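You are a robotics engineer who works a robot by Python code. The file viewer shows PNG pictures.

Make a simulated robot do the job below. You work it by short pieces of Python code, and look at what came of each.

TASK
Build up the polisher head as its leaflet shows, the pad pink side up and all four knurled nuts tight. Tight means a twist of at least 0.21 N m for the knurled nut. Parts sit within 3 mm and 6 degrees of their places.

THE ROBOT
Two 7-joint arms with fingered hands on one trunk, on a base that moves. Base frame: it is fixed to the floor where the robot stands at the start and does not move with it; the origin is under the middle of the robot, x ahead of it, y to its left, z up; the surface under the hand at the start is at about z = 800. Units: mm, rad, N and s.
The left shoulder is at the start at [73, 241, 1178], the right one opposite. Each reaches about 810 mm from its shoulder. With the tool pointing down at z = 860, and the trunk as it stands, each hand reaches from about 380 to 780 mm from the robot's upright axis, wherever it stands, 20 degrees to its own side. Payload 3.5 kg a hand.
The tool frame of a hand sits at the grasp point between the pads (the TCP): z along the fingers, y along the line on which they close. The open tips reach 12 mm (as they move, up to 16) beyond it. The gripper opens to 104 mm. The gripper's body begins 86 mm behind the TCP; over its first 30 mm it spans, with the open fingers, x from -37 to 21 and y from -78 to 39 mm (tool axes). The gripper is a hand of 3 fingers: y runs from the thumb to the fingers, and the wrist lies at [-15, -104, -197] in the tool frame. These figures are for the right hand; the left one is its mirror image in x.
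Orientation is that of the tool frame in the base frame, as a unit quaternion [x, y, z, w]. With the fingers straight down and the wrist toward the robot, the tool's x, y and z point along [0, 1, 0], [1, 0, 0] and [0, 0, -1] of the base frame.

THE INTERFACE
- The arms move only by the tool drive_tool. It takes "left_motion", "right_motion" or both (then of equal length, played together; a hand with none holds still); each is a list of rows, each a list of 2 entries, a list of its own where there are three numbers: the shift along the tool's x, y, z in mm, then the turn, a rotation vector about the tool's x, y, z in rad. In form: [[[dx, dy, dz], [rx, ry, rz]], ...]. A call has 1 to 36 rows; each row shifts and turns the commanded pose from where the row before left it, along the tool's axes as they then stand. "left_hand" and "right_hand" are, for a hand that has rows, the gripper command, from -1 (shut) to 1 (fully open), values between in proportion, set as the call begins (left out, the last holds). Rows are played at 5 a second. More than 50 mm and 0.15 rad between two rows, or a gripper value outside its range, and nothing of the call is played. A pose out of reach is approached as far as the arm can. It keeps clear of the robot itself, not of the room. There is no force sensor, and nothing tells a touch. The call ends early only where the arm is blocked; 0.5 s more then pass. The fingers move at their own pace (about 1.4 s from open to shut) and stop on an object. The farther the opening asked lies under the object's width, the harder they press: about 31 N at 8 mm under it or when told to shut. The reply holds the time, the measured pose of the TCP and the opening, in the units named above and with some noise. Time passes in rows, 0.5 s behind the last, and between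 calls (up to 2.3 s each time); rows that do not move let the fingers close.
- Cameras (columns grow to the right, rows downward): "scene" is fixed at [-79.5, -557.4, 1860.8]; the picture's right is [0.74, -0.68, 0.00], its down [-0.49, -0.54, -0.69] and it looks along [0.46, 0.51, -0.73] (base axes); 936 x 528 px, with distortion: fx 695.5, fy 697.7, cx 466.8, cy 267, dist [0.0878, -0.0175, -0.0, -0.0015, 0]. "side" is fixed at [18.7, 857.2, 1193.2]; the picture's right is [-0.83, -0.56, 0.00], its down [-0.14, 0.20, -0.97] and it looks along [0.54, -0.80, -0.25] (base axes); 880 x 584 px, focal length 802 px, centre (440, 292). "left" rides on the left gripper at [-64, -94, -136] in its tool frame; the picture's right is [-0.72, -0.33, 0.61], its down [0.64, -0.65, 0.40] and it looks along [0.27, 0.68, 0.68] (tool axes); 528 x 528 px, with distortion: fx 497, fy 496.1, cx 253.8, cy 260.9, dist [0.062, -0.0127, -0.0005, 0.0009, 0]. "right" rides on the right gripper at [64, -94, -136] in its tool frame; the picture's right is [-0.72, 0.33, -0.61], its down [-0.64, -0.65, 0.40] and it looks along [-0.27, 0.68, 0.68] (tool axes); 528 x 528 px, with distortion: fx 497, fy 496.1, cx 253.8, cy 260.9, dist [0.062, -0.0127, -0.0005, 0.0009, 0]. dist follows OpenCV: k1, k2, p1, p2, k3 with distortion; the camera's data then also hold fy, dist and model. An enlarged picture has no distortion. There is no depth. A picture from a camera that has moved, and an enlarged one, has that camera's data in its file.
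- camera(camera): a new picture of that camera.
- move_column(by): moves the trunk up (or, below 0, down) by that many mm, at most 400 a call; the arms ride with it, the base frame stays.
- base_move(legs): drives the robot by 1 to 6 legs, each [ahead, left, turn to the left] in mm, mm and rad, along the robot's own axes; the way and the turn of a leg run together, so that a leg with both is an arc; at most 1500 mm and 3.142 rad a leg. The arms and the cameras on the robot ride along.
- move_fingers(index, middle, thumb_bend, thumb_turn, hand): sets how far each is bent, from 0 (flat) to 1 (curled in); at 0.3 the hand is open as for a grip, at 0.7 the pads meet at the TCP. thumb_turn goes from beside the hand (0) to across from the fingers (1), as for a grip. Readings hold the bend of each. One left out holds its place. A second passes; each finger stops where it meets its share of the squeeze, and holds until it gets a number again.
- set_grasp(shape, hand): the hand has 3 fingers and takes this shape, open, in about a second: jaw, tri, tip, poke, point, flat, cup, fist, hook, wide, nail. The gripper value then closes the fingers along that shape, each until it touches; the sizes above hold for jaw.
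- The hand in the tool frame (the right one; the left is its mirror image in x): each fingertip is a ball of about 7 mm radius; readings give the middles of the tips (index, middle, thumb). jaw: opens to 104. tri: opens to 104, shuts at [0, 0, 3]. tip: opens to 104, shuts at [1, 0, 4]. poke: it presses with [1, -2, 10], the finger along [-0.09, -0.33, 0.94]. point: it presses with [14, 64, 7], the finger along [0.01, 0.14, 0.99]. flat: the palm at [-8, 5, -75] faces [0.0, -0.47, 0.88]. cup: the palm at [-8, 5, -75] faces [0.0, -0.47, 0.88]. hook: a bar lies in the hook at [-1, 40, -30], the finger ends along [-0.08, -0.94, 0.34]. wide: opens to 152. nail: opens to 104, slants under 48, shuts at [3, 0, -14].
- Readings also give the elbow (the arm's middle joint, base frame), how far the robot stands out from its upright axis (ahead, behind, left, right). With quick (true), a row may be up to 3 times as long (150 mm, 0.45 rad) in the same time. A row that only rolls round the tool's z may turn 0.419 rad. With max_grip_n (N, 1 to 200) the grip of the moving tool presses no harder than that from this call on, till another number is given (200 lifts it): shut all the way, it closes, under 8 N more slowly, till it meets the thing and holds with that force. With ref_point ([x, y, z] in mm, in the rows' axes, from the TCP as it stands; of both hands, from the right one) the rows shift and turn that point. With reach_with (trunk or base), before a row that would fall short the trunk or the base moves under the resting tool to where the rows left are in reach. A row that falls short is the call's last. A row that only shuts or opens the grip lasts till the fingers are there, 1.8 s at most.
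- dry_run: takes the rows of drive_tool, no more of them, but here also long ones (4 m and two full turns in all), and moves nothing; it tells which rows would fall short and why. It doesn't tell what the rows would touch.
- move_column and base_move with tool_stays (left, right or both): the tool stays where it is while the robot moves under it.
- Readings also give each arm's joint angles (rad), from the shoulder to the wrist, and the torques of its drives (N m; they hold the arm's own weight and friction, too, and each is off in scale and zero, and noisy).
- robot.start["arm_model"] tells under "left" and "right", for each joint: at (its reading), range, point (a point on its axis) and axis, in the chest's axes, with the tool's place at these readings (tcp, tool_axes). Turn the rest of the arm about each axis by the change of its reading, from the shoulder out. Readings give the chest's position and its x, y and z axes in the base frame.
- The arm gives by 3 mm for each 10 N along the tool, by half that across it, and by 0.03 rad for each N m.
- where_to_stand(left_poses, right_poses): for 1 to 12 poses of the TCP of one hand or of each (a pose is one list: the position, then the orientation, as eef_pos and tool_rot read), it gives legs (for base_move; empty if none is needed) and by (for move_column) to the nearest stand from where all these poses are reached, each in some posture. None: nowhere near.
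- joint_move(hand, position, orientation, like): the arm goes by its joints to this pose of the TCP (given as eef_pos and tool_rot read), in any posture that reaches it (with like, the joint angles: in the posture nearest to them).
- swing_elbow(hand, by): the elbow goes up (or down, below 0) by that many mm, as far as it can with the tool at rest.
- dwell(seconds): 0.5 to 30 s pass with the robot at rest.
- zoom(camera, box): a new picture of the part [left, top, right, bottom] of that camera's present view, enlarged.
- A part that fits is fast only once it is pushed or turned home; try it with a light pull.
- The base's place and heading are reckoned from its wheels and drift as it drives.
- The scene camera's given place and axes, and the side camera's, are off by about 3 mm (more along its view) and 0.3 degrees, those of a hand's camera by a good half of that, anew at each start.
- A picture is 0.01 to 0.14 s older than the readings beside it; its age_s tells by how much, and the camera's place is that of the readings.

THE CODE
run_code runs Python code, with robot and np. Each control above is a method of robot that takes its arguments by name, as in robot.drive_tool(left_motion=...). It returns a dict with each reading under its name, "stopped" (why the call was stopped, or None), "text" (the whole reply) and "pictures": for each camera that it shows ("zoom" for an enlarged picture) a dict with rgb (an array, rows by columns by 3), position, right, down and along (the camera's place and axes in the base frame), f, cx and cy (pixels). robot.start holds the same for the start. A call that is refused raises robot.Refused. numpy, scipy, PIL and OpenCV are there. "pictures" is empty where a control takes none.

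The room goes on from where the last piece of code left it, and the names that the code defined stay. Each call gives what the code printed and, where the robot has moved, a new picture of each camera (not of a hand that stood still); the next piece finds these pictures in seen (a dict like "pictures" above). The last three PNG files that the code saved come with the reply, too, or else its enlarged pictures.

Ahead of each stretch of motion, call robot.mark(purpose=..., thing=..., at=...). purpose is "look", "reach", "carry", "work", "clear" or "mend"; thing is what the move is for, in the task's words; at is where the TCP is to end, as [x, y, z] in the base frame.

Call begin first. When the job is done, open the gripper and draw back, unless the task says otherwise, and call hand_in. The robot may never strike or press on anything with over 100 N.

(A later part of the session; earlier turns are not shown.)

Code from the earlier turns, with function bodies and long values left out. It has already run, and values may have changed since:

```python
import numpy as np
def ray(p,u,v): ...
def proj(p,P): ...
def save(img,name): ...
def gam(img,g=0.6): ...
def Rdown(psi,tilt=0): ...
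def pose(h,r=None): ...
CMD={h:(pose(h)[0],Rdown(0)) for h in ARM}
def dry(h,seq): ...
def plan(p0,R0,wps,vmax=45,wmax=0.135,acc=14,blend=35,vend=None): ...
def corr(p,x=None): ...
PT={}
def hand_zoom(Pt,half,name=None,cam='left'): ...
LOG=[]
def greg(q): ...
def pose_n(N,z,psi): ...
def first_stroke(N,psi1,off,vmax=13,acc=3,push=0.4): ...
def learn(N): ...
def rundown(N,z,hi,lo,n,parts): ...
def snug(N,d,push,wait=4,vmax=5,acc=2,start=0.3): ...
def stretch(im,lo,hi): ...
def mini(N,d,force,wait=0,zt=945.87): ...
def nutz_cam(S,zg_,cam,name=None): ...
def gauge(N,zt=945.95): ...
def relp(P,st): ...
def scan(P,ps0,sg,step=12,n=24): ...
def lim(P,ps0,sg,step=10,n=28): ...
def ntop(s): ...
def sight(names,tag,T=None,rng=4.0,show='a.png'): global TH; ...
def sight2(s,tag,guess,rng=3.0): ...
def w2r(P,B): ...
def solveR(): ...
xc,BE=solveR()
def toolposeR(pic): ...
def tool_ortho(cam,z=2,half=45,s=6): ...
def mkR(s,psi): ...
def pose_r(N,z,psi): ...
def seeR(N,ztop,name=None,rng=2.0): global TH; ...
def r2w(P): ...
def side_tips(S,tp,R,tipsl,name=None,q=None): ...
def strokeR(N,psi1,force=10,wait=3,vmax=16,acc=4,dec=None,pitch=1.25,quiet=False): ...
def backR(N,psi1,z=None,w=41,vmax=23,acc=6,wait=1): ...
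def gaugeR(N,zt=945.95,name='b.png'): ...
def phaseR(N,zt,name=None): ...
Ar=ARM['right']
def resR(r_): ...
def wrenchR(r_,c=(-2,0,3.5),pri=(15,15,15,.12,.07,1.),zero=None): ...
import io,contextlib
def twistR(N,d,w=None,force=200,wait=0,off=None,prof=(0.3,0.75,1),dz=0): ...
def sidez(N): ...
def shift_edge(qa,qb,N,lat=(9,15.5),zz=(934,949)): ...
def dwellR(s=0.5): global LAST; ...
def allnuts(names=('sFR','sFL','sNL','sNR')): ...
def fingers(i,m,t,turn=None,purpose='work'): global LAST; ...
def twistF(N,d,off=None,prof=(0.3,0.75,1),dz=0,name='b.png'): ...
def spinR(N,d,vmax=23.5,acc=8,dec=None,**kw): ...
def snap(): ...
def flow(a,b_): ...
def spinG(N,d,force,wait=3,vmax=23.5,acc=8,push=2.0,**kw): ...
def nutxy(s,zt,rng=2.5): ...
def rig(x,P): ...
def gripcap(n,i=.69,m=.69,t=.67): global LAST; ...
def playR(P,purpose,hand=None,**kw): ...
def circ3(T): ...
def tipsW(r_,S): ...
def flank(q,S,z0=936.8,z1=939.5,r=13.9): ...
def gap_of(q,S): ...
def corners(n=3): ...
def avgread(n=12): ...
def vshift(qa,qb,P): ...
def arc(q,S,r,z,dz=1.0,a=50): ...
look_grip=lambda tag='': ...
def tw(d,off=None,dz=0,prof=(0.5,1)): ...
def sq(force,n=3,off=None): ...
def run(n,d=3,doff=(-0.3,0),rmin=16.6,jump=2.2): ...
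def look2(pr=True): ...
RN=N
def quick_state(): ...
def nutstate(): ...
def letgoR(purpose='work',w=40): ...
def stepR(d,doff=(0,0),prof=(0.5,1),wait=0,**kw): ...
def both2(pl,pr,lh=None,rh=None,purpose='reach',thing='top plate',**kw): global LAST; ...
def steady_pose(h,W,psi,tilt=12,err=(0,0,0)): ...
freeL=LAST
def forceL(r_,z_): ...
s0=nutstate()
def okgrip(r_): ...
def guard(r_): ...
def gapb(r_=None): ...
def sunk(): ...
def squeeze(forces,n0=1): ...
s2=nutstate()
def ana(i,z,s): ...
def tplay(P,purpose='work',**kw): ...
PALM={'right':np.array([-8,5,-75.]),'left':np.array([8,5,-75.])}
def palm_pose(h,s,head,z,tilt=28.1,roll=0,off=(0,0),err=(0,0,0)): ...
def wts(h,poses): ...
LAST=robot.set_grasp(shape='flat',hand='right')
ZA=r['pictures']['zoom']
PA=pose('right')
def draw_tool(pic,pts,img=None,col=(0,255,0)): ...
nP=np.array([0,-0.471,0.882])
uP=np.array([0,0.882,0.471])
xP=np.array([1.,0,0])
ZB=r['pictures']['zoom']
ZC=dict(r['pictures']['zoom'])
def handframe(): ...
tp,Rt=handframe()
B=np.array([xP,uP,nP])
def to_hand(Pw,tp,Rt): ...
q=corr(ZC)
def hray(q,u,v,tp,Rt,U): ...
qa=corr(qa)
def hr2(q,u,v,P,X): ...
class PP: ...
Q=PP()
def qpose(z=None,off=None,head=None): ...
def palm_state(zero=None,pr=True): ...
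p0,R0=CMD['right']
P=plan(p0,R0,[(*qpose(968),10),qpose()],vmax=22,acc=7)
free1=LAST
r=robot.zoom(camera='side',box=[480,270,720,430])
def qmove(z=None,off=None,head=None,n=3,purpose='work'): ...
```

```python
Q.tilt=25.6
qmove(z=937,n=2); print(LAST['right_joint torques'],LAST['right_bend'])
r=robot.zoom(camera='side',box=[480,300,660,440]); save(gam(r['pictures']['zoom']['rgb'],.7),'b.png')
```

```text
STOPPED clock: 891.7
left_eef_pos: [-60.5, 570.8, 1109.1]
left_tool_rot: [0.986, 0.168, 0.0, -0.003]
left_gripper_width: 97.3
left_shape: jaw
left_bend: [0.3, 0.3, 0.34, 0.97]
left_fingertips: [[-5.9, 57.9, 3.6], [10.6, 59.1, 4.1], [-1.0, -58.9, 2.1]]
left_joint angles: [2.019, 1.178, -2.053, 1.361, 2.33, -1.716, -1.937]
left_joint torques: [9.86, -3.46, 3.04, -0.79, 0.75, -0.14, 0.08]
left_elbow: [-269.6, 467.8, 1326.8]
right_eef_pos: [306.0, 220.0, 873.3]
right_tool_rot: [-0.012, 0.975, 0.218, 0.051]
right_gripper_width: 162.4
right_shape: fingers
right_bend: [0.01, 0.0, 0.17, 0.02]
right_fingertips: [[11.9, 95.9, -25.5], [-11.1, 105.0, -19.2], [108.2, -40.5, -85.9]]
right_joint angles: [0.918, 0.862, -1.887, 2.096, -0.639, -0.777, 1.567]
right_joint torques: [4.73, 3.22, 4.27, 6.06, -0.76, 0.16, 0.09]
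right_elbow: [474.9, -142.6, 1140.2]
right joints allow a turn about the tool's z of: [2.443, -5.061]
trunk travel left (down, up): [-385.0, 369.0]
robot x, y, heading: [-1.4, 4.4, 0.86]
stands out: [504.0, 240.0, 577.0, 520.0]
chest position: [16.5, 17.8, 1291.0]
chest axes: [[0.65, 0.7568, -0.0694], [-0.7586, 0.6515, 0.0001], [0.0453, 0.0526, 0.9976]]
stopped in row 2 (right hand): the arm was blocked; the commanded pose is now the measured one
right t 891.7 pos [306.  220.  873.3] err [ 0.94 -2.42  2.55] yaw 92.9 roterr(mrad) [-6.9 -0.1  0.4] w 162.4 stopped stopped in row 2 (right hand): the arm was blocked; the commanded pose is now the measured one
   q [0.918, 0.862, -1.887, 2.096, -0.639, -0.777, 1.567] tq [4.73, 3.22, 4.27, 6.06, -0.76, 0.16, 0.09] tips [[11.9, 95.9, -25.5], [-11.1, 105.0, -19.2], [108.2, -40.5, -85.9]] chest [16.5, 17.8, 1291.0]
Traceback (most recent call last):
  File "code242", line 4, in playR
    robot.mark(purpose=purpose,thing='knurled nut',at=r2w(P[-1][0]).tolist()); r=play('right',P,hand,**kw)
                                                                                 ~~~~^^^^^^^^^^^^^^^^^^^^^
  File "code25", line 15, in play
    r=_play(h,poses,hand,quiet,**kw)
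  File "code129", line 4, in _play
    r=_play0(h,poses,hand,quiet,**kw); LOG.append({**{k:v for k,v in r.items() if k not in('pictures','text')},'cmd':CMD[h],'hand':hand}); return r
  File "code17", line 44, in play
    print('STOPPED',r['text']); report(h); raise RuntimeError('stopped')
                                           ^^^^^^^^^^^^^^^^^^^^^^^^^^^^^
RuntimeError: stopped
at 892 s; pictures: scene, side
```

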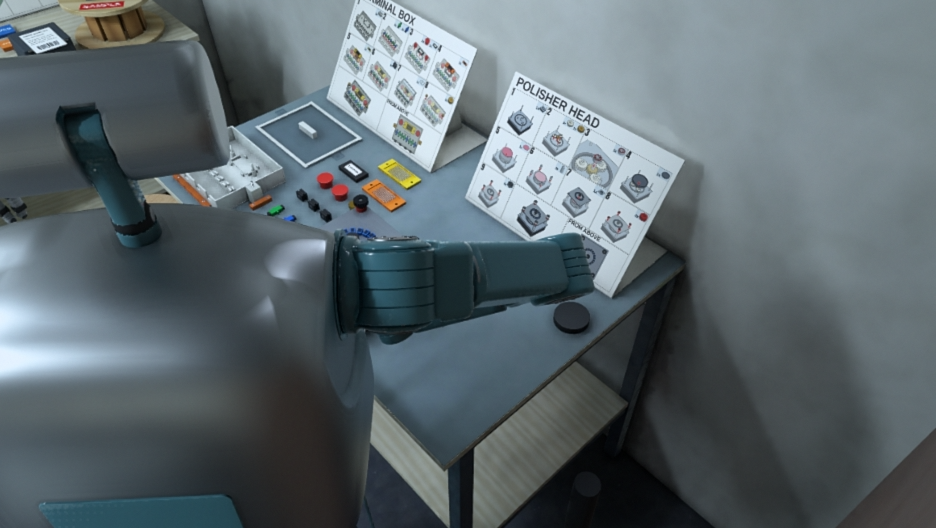

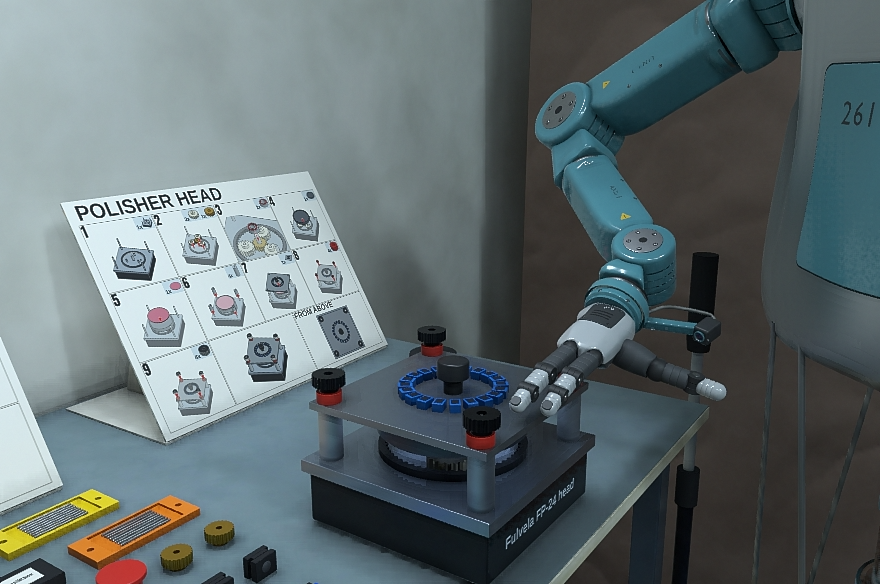

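```python
print(CMD['right'][0],pose('right')[0])
palm_state(free1)
r=robot.zoom(camera='side',box=[480,300,660,440]); save(gam(r['pictures']['zoom']['rgb'],.7),'b.png')
r=robot.zoom(camera='right',box=[290,260,490,460]); save(gam(r['pictures']['zoom']['rgb'],.5),'a.png')
allnuts(('sFR','sFL','sNL'))
```

```text
[305.06 222.42 870.75] [306.  220.  873.3]
891.7 palm z 942.6 nut at (left -8.5, ahead 6.5) lean(left-down 6.0, front-down 2.9)
     F(left,ahead,down) [ 0.5 -4.  -1.7] M(about left,ahead,down) [ 0.33  0.   -0.02]
891.7 {'sFR': (np.float64(-0.23), (11.2, 0.166)), 'sFL': (np.float64(-0.189), (10.9, 0.165)), 'sNL': (np.float64(-0.111), (11.8, 0.188))}
at 897 s; pictures: b.png, a.png
```

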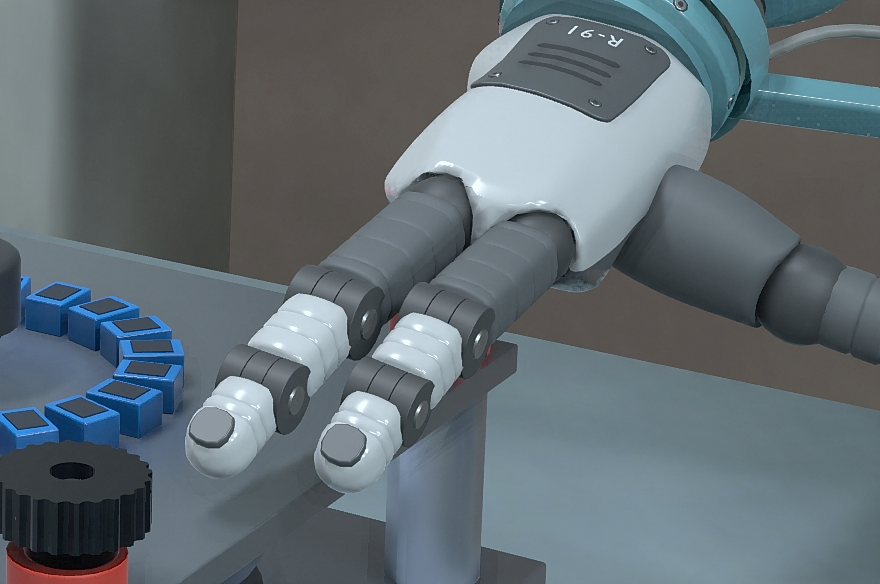

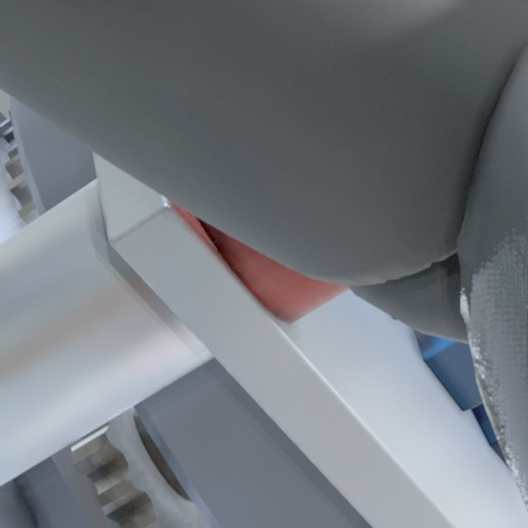

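```python
ZD=dict(robot.zoom(camera='side',box=[540,320,640,390])['pictures']['zoom']); ZD['cam']='side'; tpD=handframe()
CMD['right']=pose('right'); Q.z=941.5; Q.tilt=28.1
p0,R0=CMD['right']; a=qpose(1000)
playR(plan(p0,R0,[(p0+[0,0,20],R0,8),a],vmax=25,acc=7),'clear',quiet=True); Q.z=1000; free1=LAST; palm_state()
ZE=dict(robot.zoom(camera='side',box=[540,260,660,340])['pictures']['zoom']); ZE['cam']='side'; tpE=handframe()
save(gam(ZD['rgb'],.6),'a.png'); save(gam(ZE['rgb'],.6),'b.png')
allnuts()
```

```text
900.9 palm z 1002.2 nut at (left -10.3, ahead 4.0) lean(left-down 6.1, front-down 0.1)
900.9 {'sFR': (np.float64(-0.148), (11.7, 0.169)), 'sFL': (np.float64(-0.177), (11.4, 0.164)), 'sNL': (np.float64(-0.062), (12.0, 0.183)), 'sNR': (np.float64(-0.064), (14.7, 0.162))}
at 905 s; pictures: scene, right, side, a.png, b.png
```

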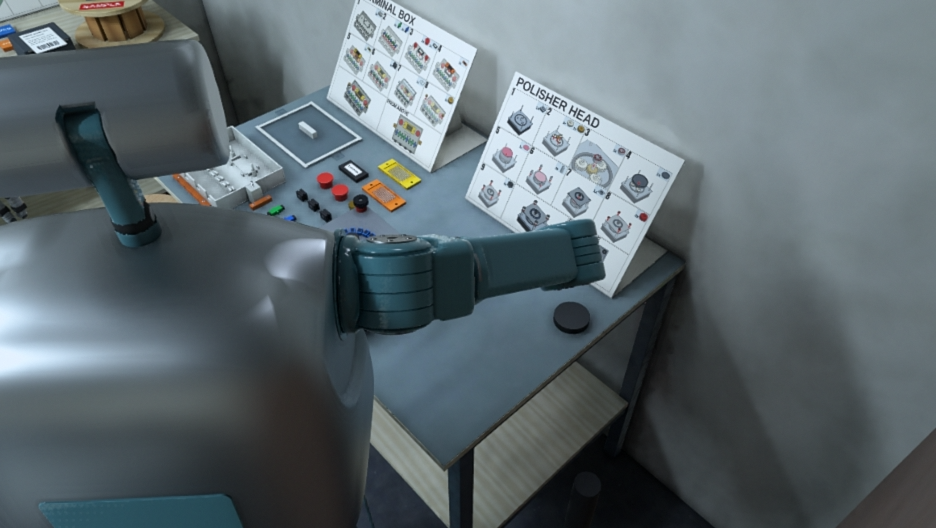

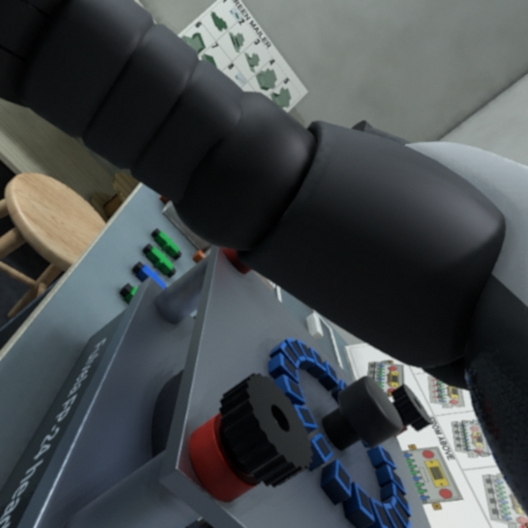

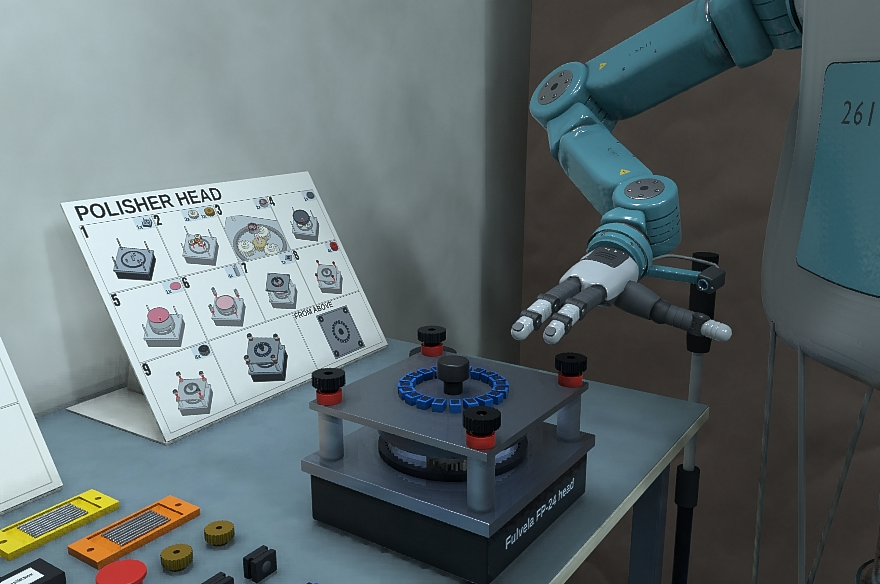

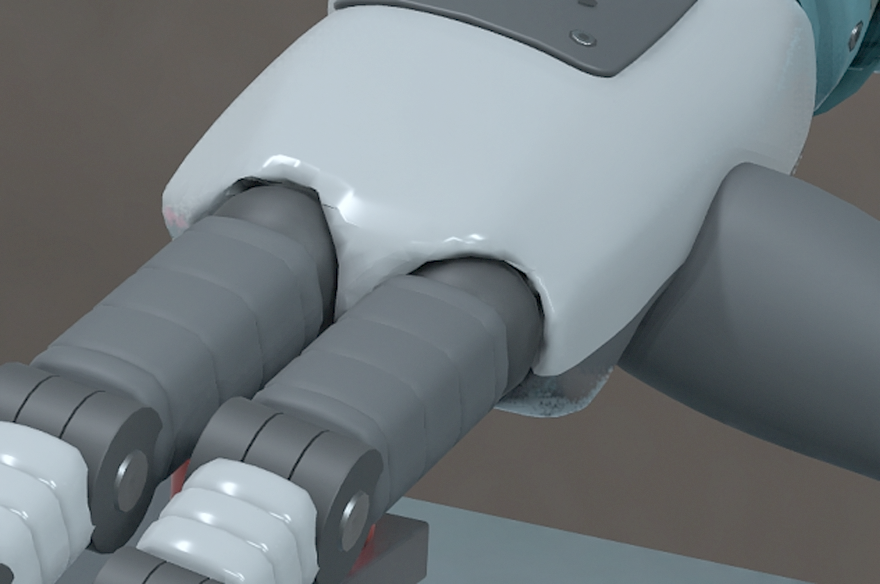

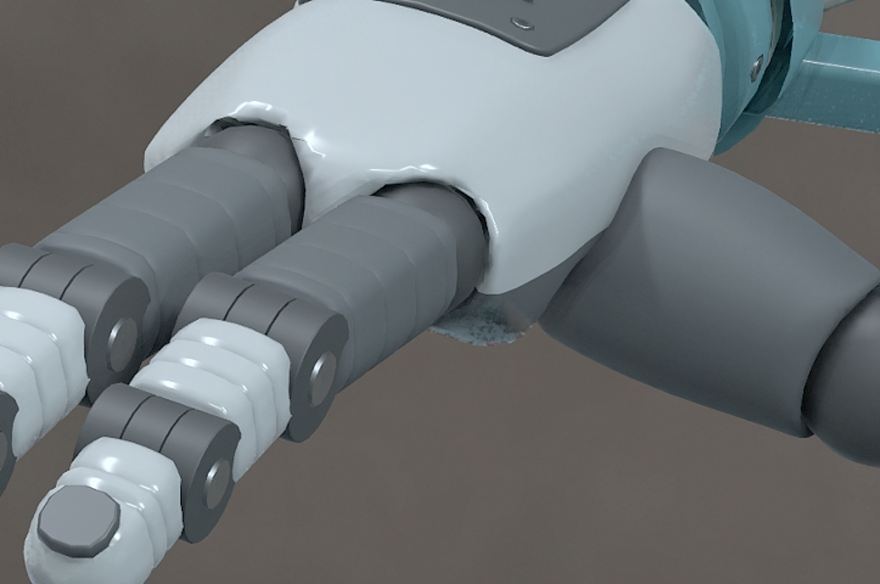

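```python
qd=corr(ZD); qe=corr(ZE)
for U in (15,5,-5,-15): print(U,'D',hray(qd,555,417,*tpD,U),'E',hray(qe,487,345,*tpE,U),'C',hray(q,630,475,tp,Rt,U),'C mid',hray(q,465,455,tp,Rt,U))
for U in (20,15,10): print(U,'shell corner D',hray(qd,545,375,*tpD,U),'E',hray(qe,490,293,*tpE,U),'C',hray(q,648,422,tp,Rt,U))
print('nut top in hand at the stop',to_hand(np.r_[PT['sNR'][:2],946.1],*tpD).round(1))
for i,z in ((104,99),(166,165),(135,127)):
    l=LOG[i]; p,Rr=Ar.fk(np.array(l['right_joint angles']))[:2]; C=np.array(l['chest axes']); print(i,(np.array(l['chest position'])+C.T@p).round(1),l['right_eef_pos'],l['cmd'][0].round(1))
```

```text
15 D [28.3 15.  -5.1] E [26.5 15.  -3.9] C [25.3 15.  -4.7] C mid [ 5.1 15.  -5.9]
5 D [24.5  5.  -0.2] E [22.8  5.  -0.5] C [24.7  5.  -1.8] C mid [ 4.3  5.  -3.1]
-5 D [20.6 -5.   4.7] E [19.  -5.   2.8] C [24.1 -5.   1. ] C mid [ 3.4 -5.  -0.3]
-15 D [ 16.8 -15.    9.6] E [ 15.2 -15.    6.2] C [ 23.5 -15.    3.8] C mid [  2.5 -15.    2.5]
20 shell corner D [ 28.4  20.  -11.9] E [ 27.8  20.  -12. ] C [ 27.5  20.  -12.9]
15 shell corner D [26.5 15.  -9.5] E [ 25.9  15.  -10.4] C [ 27.2  15.  -11.5]
10 shell corner D [24.6 10.  -7.1] E [24.  10.  -8.8] C [ 26.9  10.  -10.2]
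nut top in hand at the stop [-8.2  6.3 -3.1]
104 [329.9 199.8 942.7] [330.5, 200.3, 945.0] [313.4 199.4 946.3]
166 [475.2 204.9 955.7] [476.2, 205.8, 954.8] [474.  202.6 946.8]
135 [314.6 203.1 946.7] [315.3, 201.6, 946.5] [308.1 199.  947.7]
at 905 s; pictures: none, as the robot has not moved
```

```python
for i in (164,165,166,167):
    l=LOG[i]; print(i,l['clock'],l['left_eef_pos'],l['left_bend'],l['left_fingertips'],l['left_joint torques'])
for i in (165,166,167):
    try: print(forceL(LOG[i],freeL))
    except Exception as e: print(e)
```

```text
164 751.5 [293.4, 360.8, 948.6] [0.3, 0.3, 0.34, 0.97] [[-6.3, 58.8, 3.4], [10.6, 58.9, 3.9], [-1.0, -58.9, 2.1]] [13.73, -0.32, 1.78, -0.99, -0.05, 0.71, 0.1]
165 753.4 [293.8, 362.4, 917.2] [0.3, 0.29, 0.34, 0.97] [[-6.3, 58.8, 3.4], [10.9, 60.9, 2.4], [-1.0, -58.9, 2.1]] [11.36, -0.47, 0.89, -0.72, 0.21, -0.02, 0.05]
166 763.6 [292.5, 362.0, 917.0] [0.3, 0.29, 0.34, 0.97] [[-6.3, 58.8, 3.4], [11.1, 61.3, 4.0], [-1.0, -58.9, 2.1]] [10.98, -0.69, 0.77, -0.78, 0.23, -0.11, 0.04]
167 765.3 [292.8, 361.9, 917.1] [0.3, 0.29, 0.34, 0.97] [[-5.9, 57.9, 3.6], [11.1, 61.3, 4.0], [-1.0, -58.9, 2.1]] [10.95, -0.36, 0.74, -0.71, 0.18, -0.05, 0.08]
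left tips press (tool axes) [0.1 1.2 7.2]
[0.12 1.23 7.2 ]
left tips press (tool axes) [0.1 1.8 8.7]
[0.11 1.8  8.66]
left tips press (tool axes) [0.1 1.3 7.6]
[0.1  1.3  7.61]
at 905 s; pictures: none, as the robot has not moved
```

```python
def tri_hand(obs):
    A=np.zeros((3,3)); b=np.zeros(3); L=[]
    for q_,uv,P_ in obs:
        o,d=ray(q_,*uv); a=to_hand(o,*P_); e=to_hand(o+d*700,*P_)-a; e/=np.linalg.norm(e); M=np.eye(3)-np.outer(e,e); A+=M; b+=M@a; L.append((M,a))
    x=np.linalg.solve(A,b); return x.round(1),[round(np.linalg.norm(M@(x-a)),1) for M,a in L]
C0=(tp,Rt)
print('idx PIP hub',tri_hand([(qe,(322,375),tpE),(qd,(354,523),tpD),(q,(616,520),C0)]))
print('mid PIP hub',tri_hand([(qe,(122,346),tpE),(qd,(130,481),tpD),(q,(415,525),C0)]))
qb=dict(ZB); qb['cam']='side'; qb=corr(qb)
print('idx DIP hub',tri_hand([(qe,(217,484),tpE),(qb,(468,478),C0)]))
for nm,uv,U in [('idx PIP right',(470,520),58),('idx PIP left',(620,520),58),('mid PIP right',(268,520),64),('mid PIP left',(420,520),64),('idx prox right',(484,420),35),('idx prox left',(632,420),35),('mid prox right',(300,410),38),('mid prox left',(462,410),38)]: print(nm,hray(q,*uv,tp,Rt,U))
for nm,uv,X in [('idx prox under 1',(440,318),21),('idx prox under 2',(350,383),22),('idx prox top 1',(340,207),12),('idx prox top 2',(245,265),13),('idx mid under',(260,455),22),('idx mid top',(170,345),14),('mid prox top 1',(150,172),-11),('mid prox top 2',(45,240),-10),('mid prox under',(200,310),-1)]: print(nm,hr2(qe,*uv,tpE,X))
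```

```text
idx PIP hub (array([ 27.6,  66.7, -12.8]), [np.float64(0.3), np.float64(1.1), np.float64(1.1)])
mid PIP hub (array([  5.3,  72.9, -12.3]), [np.float64(0.5), np.float64(0.8), np.float64(1.2)])
idx DIP hub (array([26.5, 90.2, -5.7]), [np.float64(0.4), np.float64(0.4)])
idx PIP right [  9.8  58.  -10.1]
idx PIP left [ 26.9  58.  -11.3]
mid PIP right [-12.9  64.  -10.3]
mid PIP left [  4.6  64.  -11.5]
idx prox right [  9.  35. -16.]
idx prox left [ 26.4  35.  -17.1]
mid prox right [-12.7  38.  -16.6]
mid prox left [  6.6  38.  -17.9]
idx prox under 1 [21.  17.3 -6.4]
idx prox under 2 [22.  45.1 -5.1]
idx prox top 1 [ 12.   31.6 -21.4]
idx prox top 2 [ 13.   59.6 -20.6]
idx mid under [22.  68.6 -2. ]
idx mid top [ 14.   79.7 -15.8]
mid prox top 1 [-11.   35.9 -21. ]
mid prox top 2 [-10.   64.8 -19. ]
mid prox under [-1.  38.4 -6.6]
at 905 s; pictures: none, as the robot has not moved
```

```python
Q.off=np.array([7.15,45.]); Q.roll=0; Q.tilt=26.1; Q.z=960
for h0 in (130,110,90,70,50,30):
    P=plan(*CMD['right'],[qpose(975,head=h0),qpose(942,head=h0)],vmax=45)
    t=dry('right',P)['text']; print(h0,t[:160].replace('\n',' | '))
```

```text
130 every row is in reach | right fingertips at the last pose, as now bent (base frame): [[268.0, 236.0, 940.0], [278.0, 260.0, 939.0], [290.0, 61.0, 935.0]]
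110 every row is in reach | right fingertips at the last pose, as now bent (base frame): [[283.0, 250.0, 941.0], [301.0, 269.0, 940.0], [244.0, 78.0, 935.0]]
90 every row is in reach | right fingertips at the last pose, as now bent (base frame): [[302.0, 258.0, 940.0], [325.0, 270.0, 939.0], [207.0, 109.0, 935.0]]
70 every row is in reach | right fingertips at the last pose, as now bent (base frame): [[323.0, 260.0, 940.0], [349.0, 263.0, 939.0], [182.0, 152.0, 935.0]]
50 every row is in reach | right fingertips at the last pose, as now bent (base frame): [[343.0, 253.0, 940.0], [368.0, 247.0, 939.0], [174.0, 200.0, 935.0]]
30 right hand would fall short: row 8, 9 (row 8: the arm would meet the robot's body; short by 5.0 mm and 0.122 rad; another posture of the arm reaches the last po
at 907 s; pictures: scene, side
```

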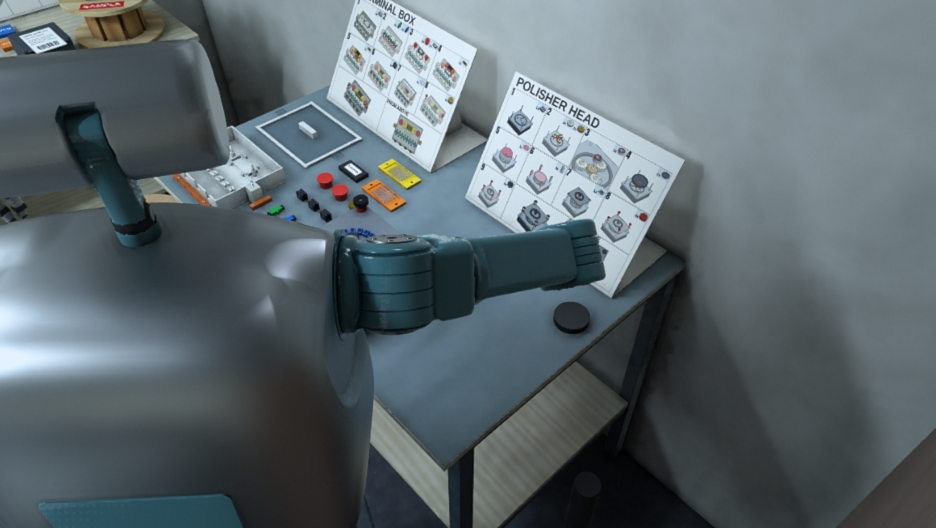

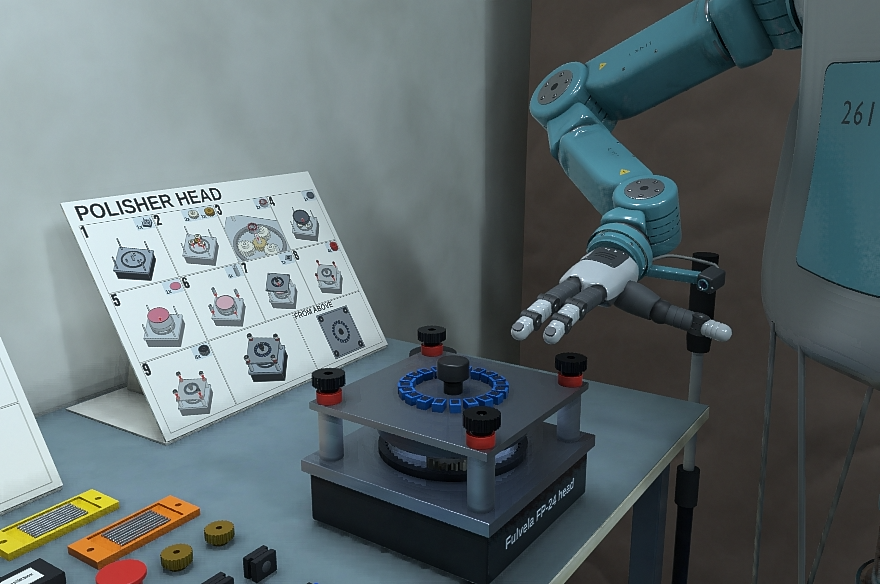

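```python
Q.head=90; Q.z=947; Q.err=np.array([-1.3,-1.0,-2.7])
playR(plan(*CMD['right'],[(*qpose(968),12),qpose()],vmax=25,acc=7),'reach',quiet=True); free1=LAST; palm_state(); print(LAST['right_joint angles'],LAST['right_bend'])
N=RN; s=nutstate(); save(gam(s[2]['rgb'],.6),'b.png')
```

```text
910.6 palm z 948.0 nut at (left 6.9, ahead 45.6) lean(left-down -0.0, front-down 1.9)
[0.834, 1.023, -1.827, 2.145, -0.782, -0.637, 1.724] [0.01, 0.0, 0.16, 0.02]
      nut gap 0.775 phase 8.3 (0.03)
at 911 s; pictures: scene, right, side, b.png
```

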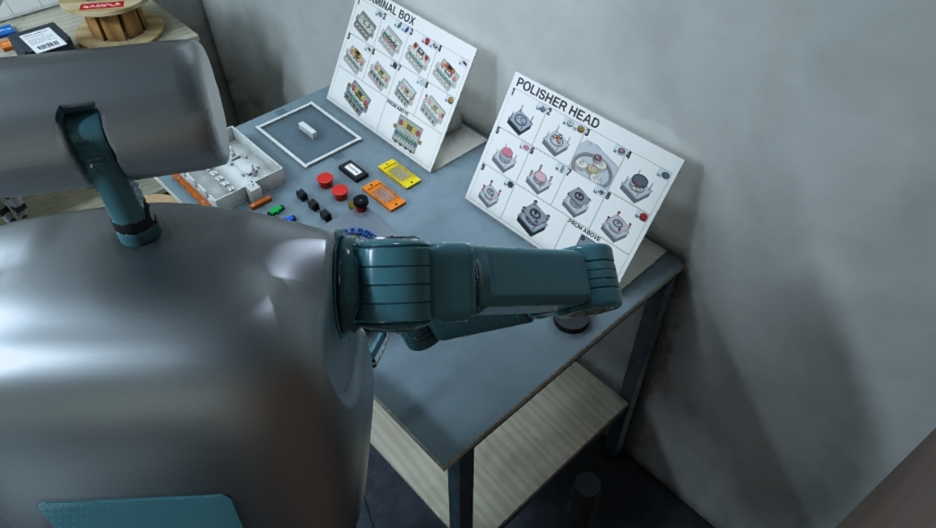

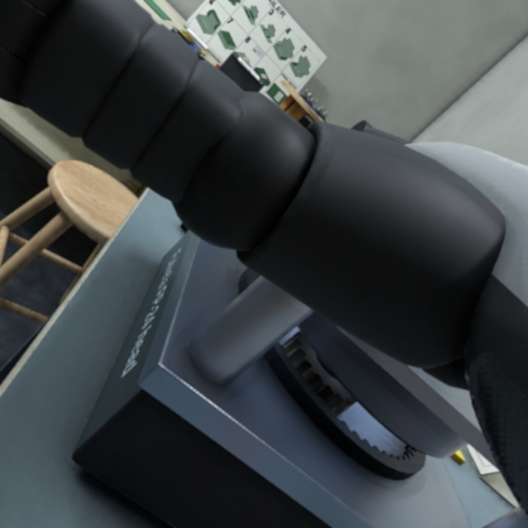

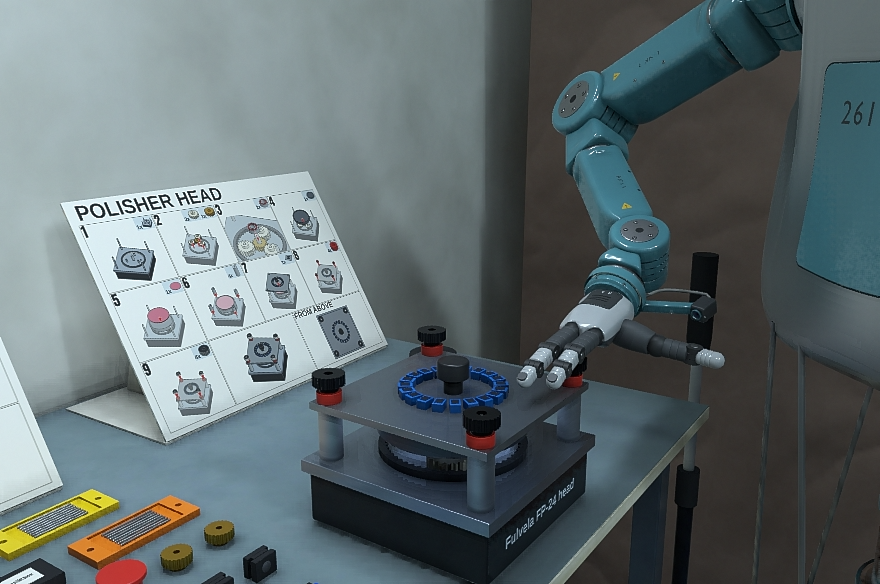

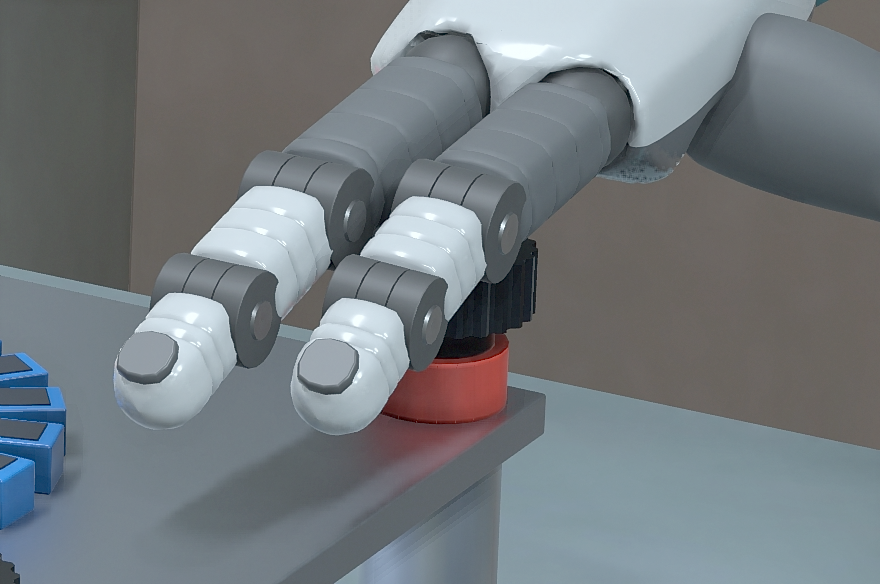

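```python
from scipy.ndimage import map_coordinates
def wall_phase(q,s,a0=10,a1=62,zs=(936.8,937.4,938,938.6)):
    c=PT[s][:2]; v=np.array(q['position'][:2])-c; az=np.degrees(np.arctan2(v[1],v[0])); A=az+np.arange(a0,a1,.25); g=q['rgb'].astype(float).mean(2); I=0
    for z in zs:
        uv=proj(q,np.c_[c[0]+13.9*np.cos(np.radians(A)),c[1]+13.9*np.sin(np.radians(A)),np.full(len(A),z)]); I=I+map_coordinates(g,[uv[:,1],uv[:,0]],order=1)
    W=np.hanning(len(A)); I=I/len(zs); I=I-np.polyval(np.polyfit(A-az,I,1,w=W),A-az); h=(I*W*np.exp(24j*np.radians(A))).sum()/W.sum()
    return round(float(np.degrees(np.angle(h))/24%15),1),round(float(abs(h)),2)
print('ref (true 14.7)',wall_phase(s[2],'sNR'),'earlier picture (true 14.7)',wall_phase(s0[2],'sNR'),'(true 3.2)',wall_phase(s2[2],'sNR'))
try: qmove(z=941,n=5)
except RuntimeError: CMD['right']=pose('right'); palm_state(free1)
print(LAST['right_bend'],LAST['right_fingertips'])
q1=corr(hand_zoom(np.r_[N.S[:2],938.1],22,None,'side')); print(wall_phase(q1,'sNR')); save(gam(q1['rgb'],.6),'b.png')
```

```text
ref (true 14.7) (11.2, 1.17) earlier picture (true 14.7) (10.8, 1.0) (true 3.2) (14.4, 1.43)
914.6 palm z 941.7 nut at (left 6.8, ahead 45.5) lean(left-down 0.0, front-down 1.8)
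     F(left,ahead,down) [-0.4  7.1  5.9] M(about left,ahead,down) [ 1.02 -0.04 -0.19]
[0.0, 0.0, 0.16, 0.02] [[11.9, 95.9, -25.5], [-11.7, 106.9, -20.0], [108.2, -40.5, -85.9]]
(0.1, 4.6)
at 915 s; pictures: scene, right, side, b.png
```

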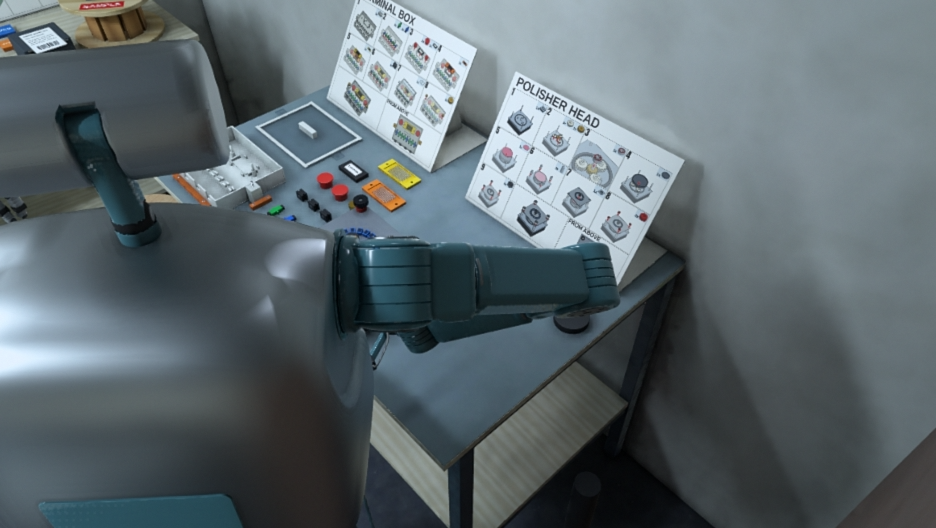

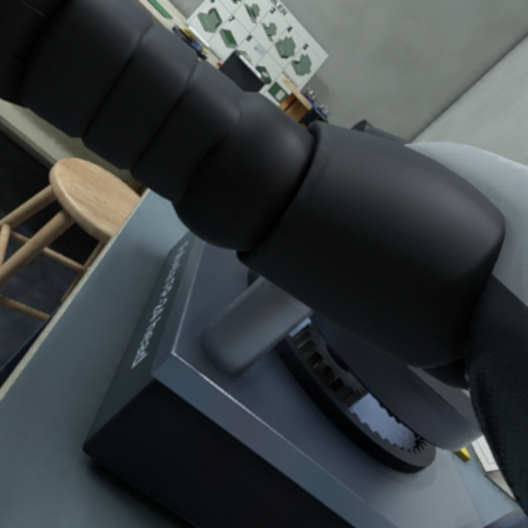

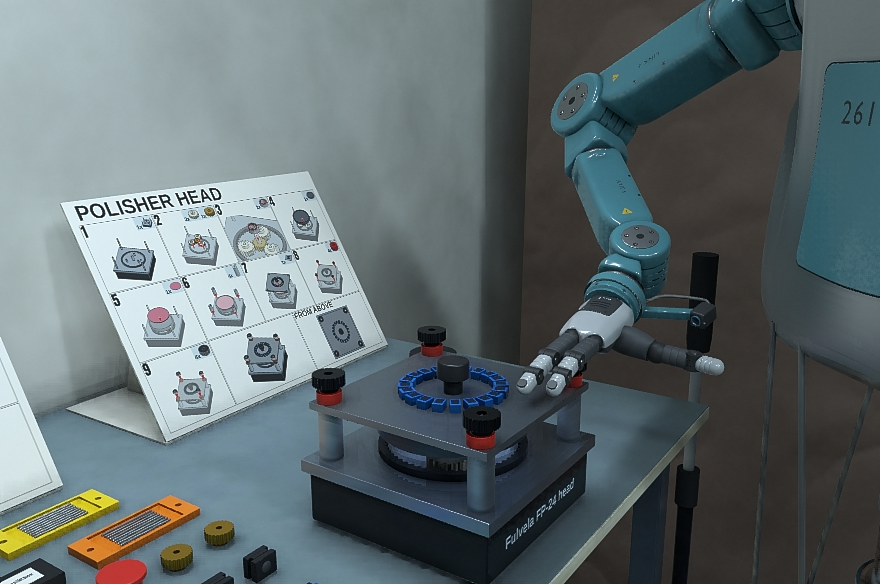

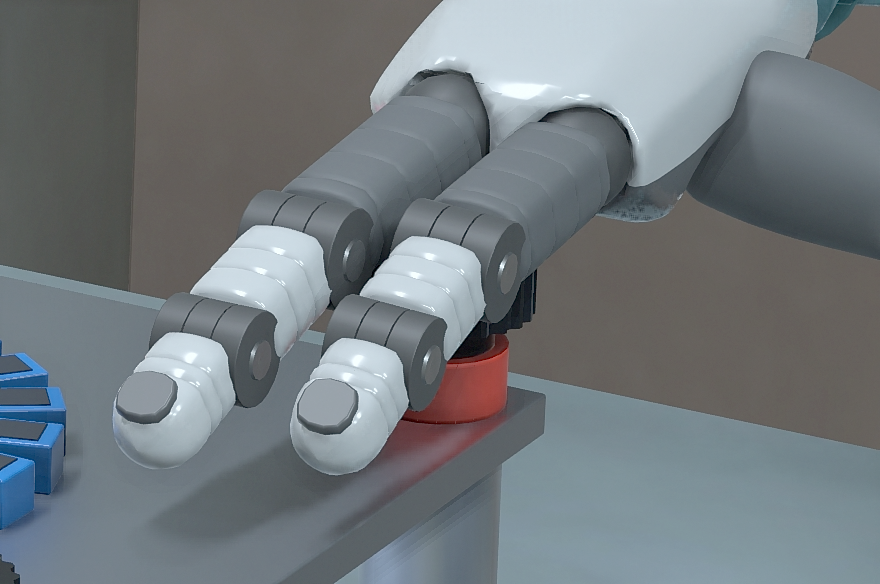

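```python
def others():
    with contextlib.redirect_stdout(io.StringIO()): a=allnuts(tuple(k for k in ('sFR','sFL','sNL','sNR') if k!=Q.s)[:2])
    print('     ',{k:(float(v[0]),v[1][0]) for k,v in a.items()})
def pressF(zero):
    """force at the nut, no free moments"""
    tp,Rt=CMD['right']; c=Rt.T@(w2r(np.r_[PT[Q.s][:2],946.1],BE)-pose('right')[0])
    with contextlib.redirect_stdout(io.StringIO()): w=wrenchR(LAST,c=c,pri=(100,100,100,.05,.05,.05),zero=resR(zero))
    F=Rdown(Q.head).T@Rt@w[:3]; print('      force only:',F.round(1)); return F
others(); pressF(free1); free2=LAST
try: qmove(z=938,n=3)
except RuntimeError: CMD['right']=pose('right'); palm_state(free1)
pressF(free1); print(LAST['right_bend'],LAST['right_fingertips']); others()
q1=corr(hand_zoom(np.r_[N.S[:2],938.1],22,None,'side')); save(gam(q1['rgb'],.6),'b.png')
```

```text
{'sFR': (-0.228, 11.9), 'sFL': (-0.259, 11.7)}
      force only: [0.6 7.9 9.8]
919.6 palm z 939.6 nut at (left 7.9, ahead 45.3) lean(left-down -0.0, front-down 1.8)
     F(left,ahead,down) [0.6 1.3 3.2] M(about left,ahead,down) [ 0.3  -0.12  0.16]
      force only: [0.1 1.4 4.3]
[0.0, 0.0, 0.16, 0.02] [[11.8, 95.8, -26.1], [-11.7, 106.9, -20.0], [108.2, -40.5, -85.9]]
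      {'sFR': (-0.231, 12.1), 'sFL': (-0.257, 12.0)}
at 922 s; pictures: scene, side, b.png
```

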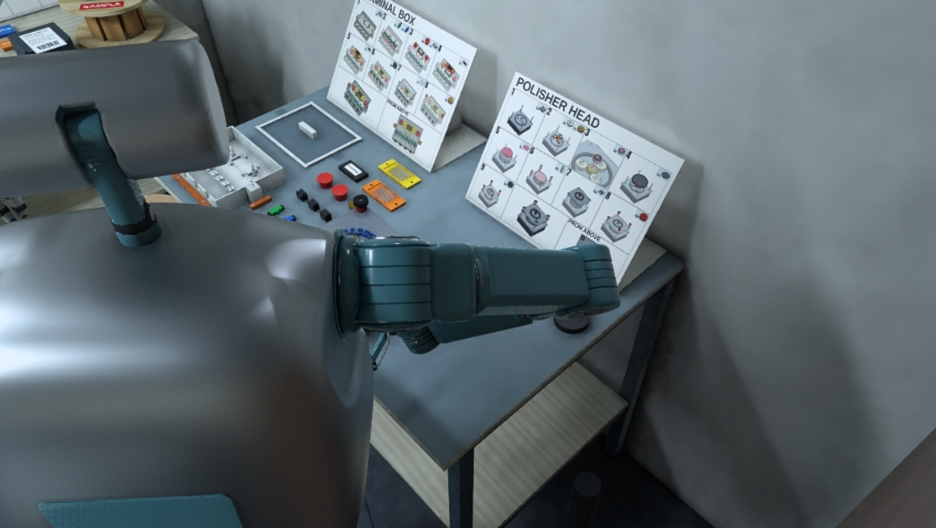

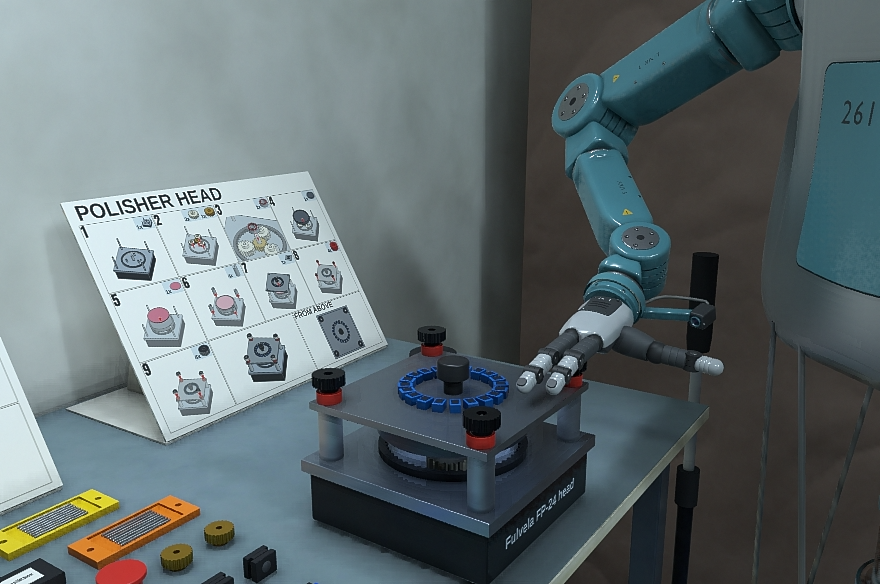

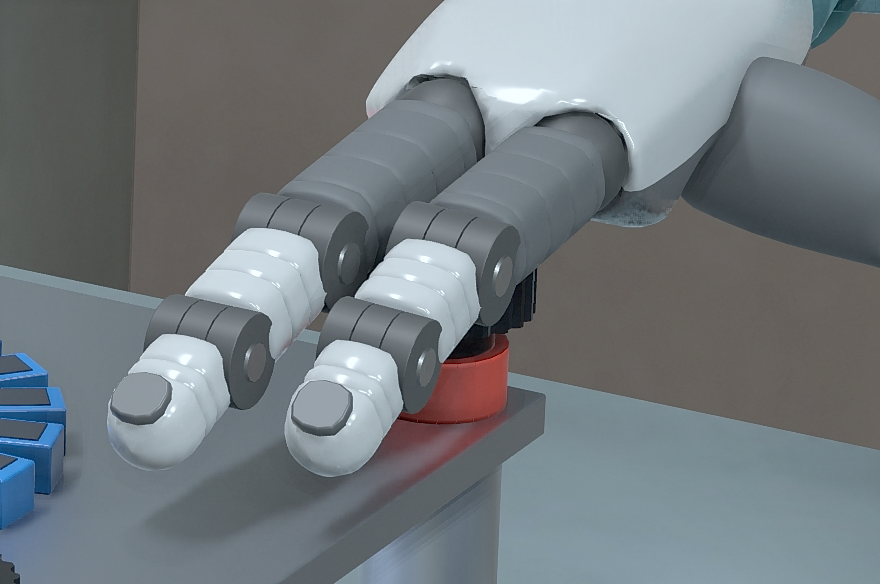

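```python
print(Q.z, CMD['right'][0], pose('right')[0])
try: qmove(z=932,n=4)
except RuntimeError: CMD['right']=pose('right'); palm_state(free1)
pressF(free1); print(LAST['right_bend'],LAST['right_fingertips'],LAST['right_joint torques']); others()
q1=corr(hand_zoom(np.r_[N.S[:2],938.1],22,None,'side')); save(gam(q1['rgb'],.6),'b.png')
```

```text
938 [314.37 182.73 871.15] [314.8 183.2 871.4]
STOPPED clock: 925.3
left_eef_pos: [-60.9, 569.7, 1108.5]
left_tool_rot: [0.986, 0.168, 0.0, -0.004]
left_gripper_width: 97.3
left_shape: jaw
left_bend: [0.3, 0.3, 0.34, 0.97]
left_fingertips: [[-5.9, 57.9, 3.6], [10.6, 59.1, 4.1], [-1.0, -58.9, 2.1]]
left_joint angles: [2.018, 1.178, -2.053, 1.361, 2.33, -1.714, -1.939]
left_joint torques: [10.12, -3.63, 2.9, -0.9, 0.66, -0.11, 0.08]
left_elbow: [-269.6, 469.9, 1331.1]
right_eef_pos: [313.8, 182.7, 870.6]
right_tool_rot: [0.001, 0.973, 0.23, -0.001]
right_gripper_width: 162.5
right_shape: fingers
right_bend: [0.0, 0.0, 0.16, 0.02]
right_fingertips: [[12.0, 96.9, -25.7], [-11.7, 106.9, -20.0], [108.2, -40.5, -85.9]]
right_joint angles: [0.827, 1.002, -1.838, 2.108, -0.833, -0.637, 1.773]
right_joint torques: [4.15, 2.96, 3.39, 5.52, -0.94, -0.03, 0.08]
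right_elbow: [474.0, -187.5, 1151.1]
right joints allow a turn about the tool's z of: [2.443, -4.887]
trunk travel left (down, up): [-386.0, 368.0]
robot x, y, heading: [-1.4, 4.4, 0.86]
stands out: [504.0, 240.0, 577.0, 548.0]
chest position: [16.4, 18.1, 1291.4]
chest axes: [[0.65, 0.7568, -0.0686], [-0.7586, 0.6516, 0.0002], [0.0449, 0.0519, 0.9976]]
stopped in row 4 (right hand): the arm was blocked; the commanded pose is now the measured one
right t 925.3 pos [313.8 182.7 870.6] err [-0.57 -0.03  5.45] yaw 89.8 roterr(mrad) [ 8.7  2.4 -1.5] w 162.5 stopped stopped in row 4 (right hand): the arm was blocked; the commanded pose is now the measured one
   q [0.827, 1.002, -1.838, 2.108, -0.833, -0.637, 1.773] tq [4.15, 2.96, 3.39, 5.52, -0.94, -0.03, 0.08] tips [[12.0, 96.9, -25.7], [-11.7, 106.9, -20.0], [108.2, -40.5, -85.9]] chest [16.4, 18.1, 1291.4]
925.3 palm z 940.8 nut at (left 7.0, ahead 43.9) lean(left-down -0.2, front-down 1.5)
     F(left,ahead,down) [ 0.4 -2.2  3.6] M(about left,ahead,down) [-0.89  0.02  0.06]
      force only: [ 0.  -2.9  0.2]
[0.0, 0.0, 0.16, 0.02] [[12.0, 96.9, -25.7], [-11.7, 106.9, -20.0], [108.2, -40.5, -85.9]] [4.15, 2.96, 3.39, 5.52, -0.94, -0.03, 0.08]
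      {'sFR': (-0.234, 12.3), 'sFL': (-0.254, 12.4)}
at 928 s; pictures: scene, side, b.png
```

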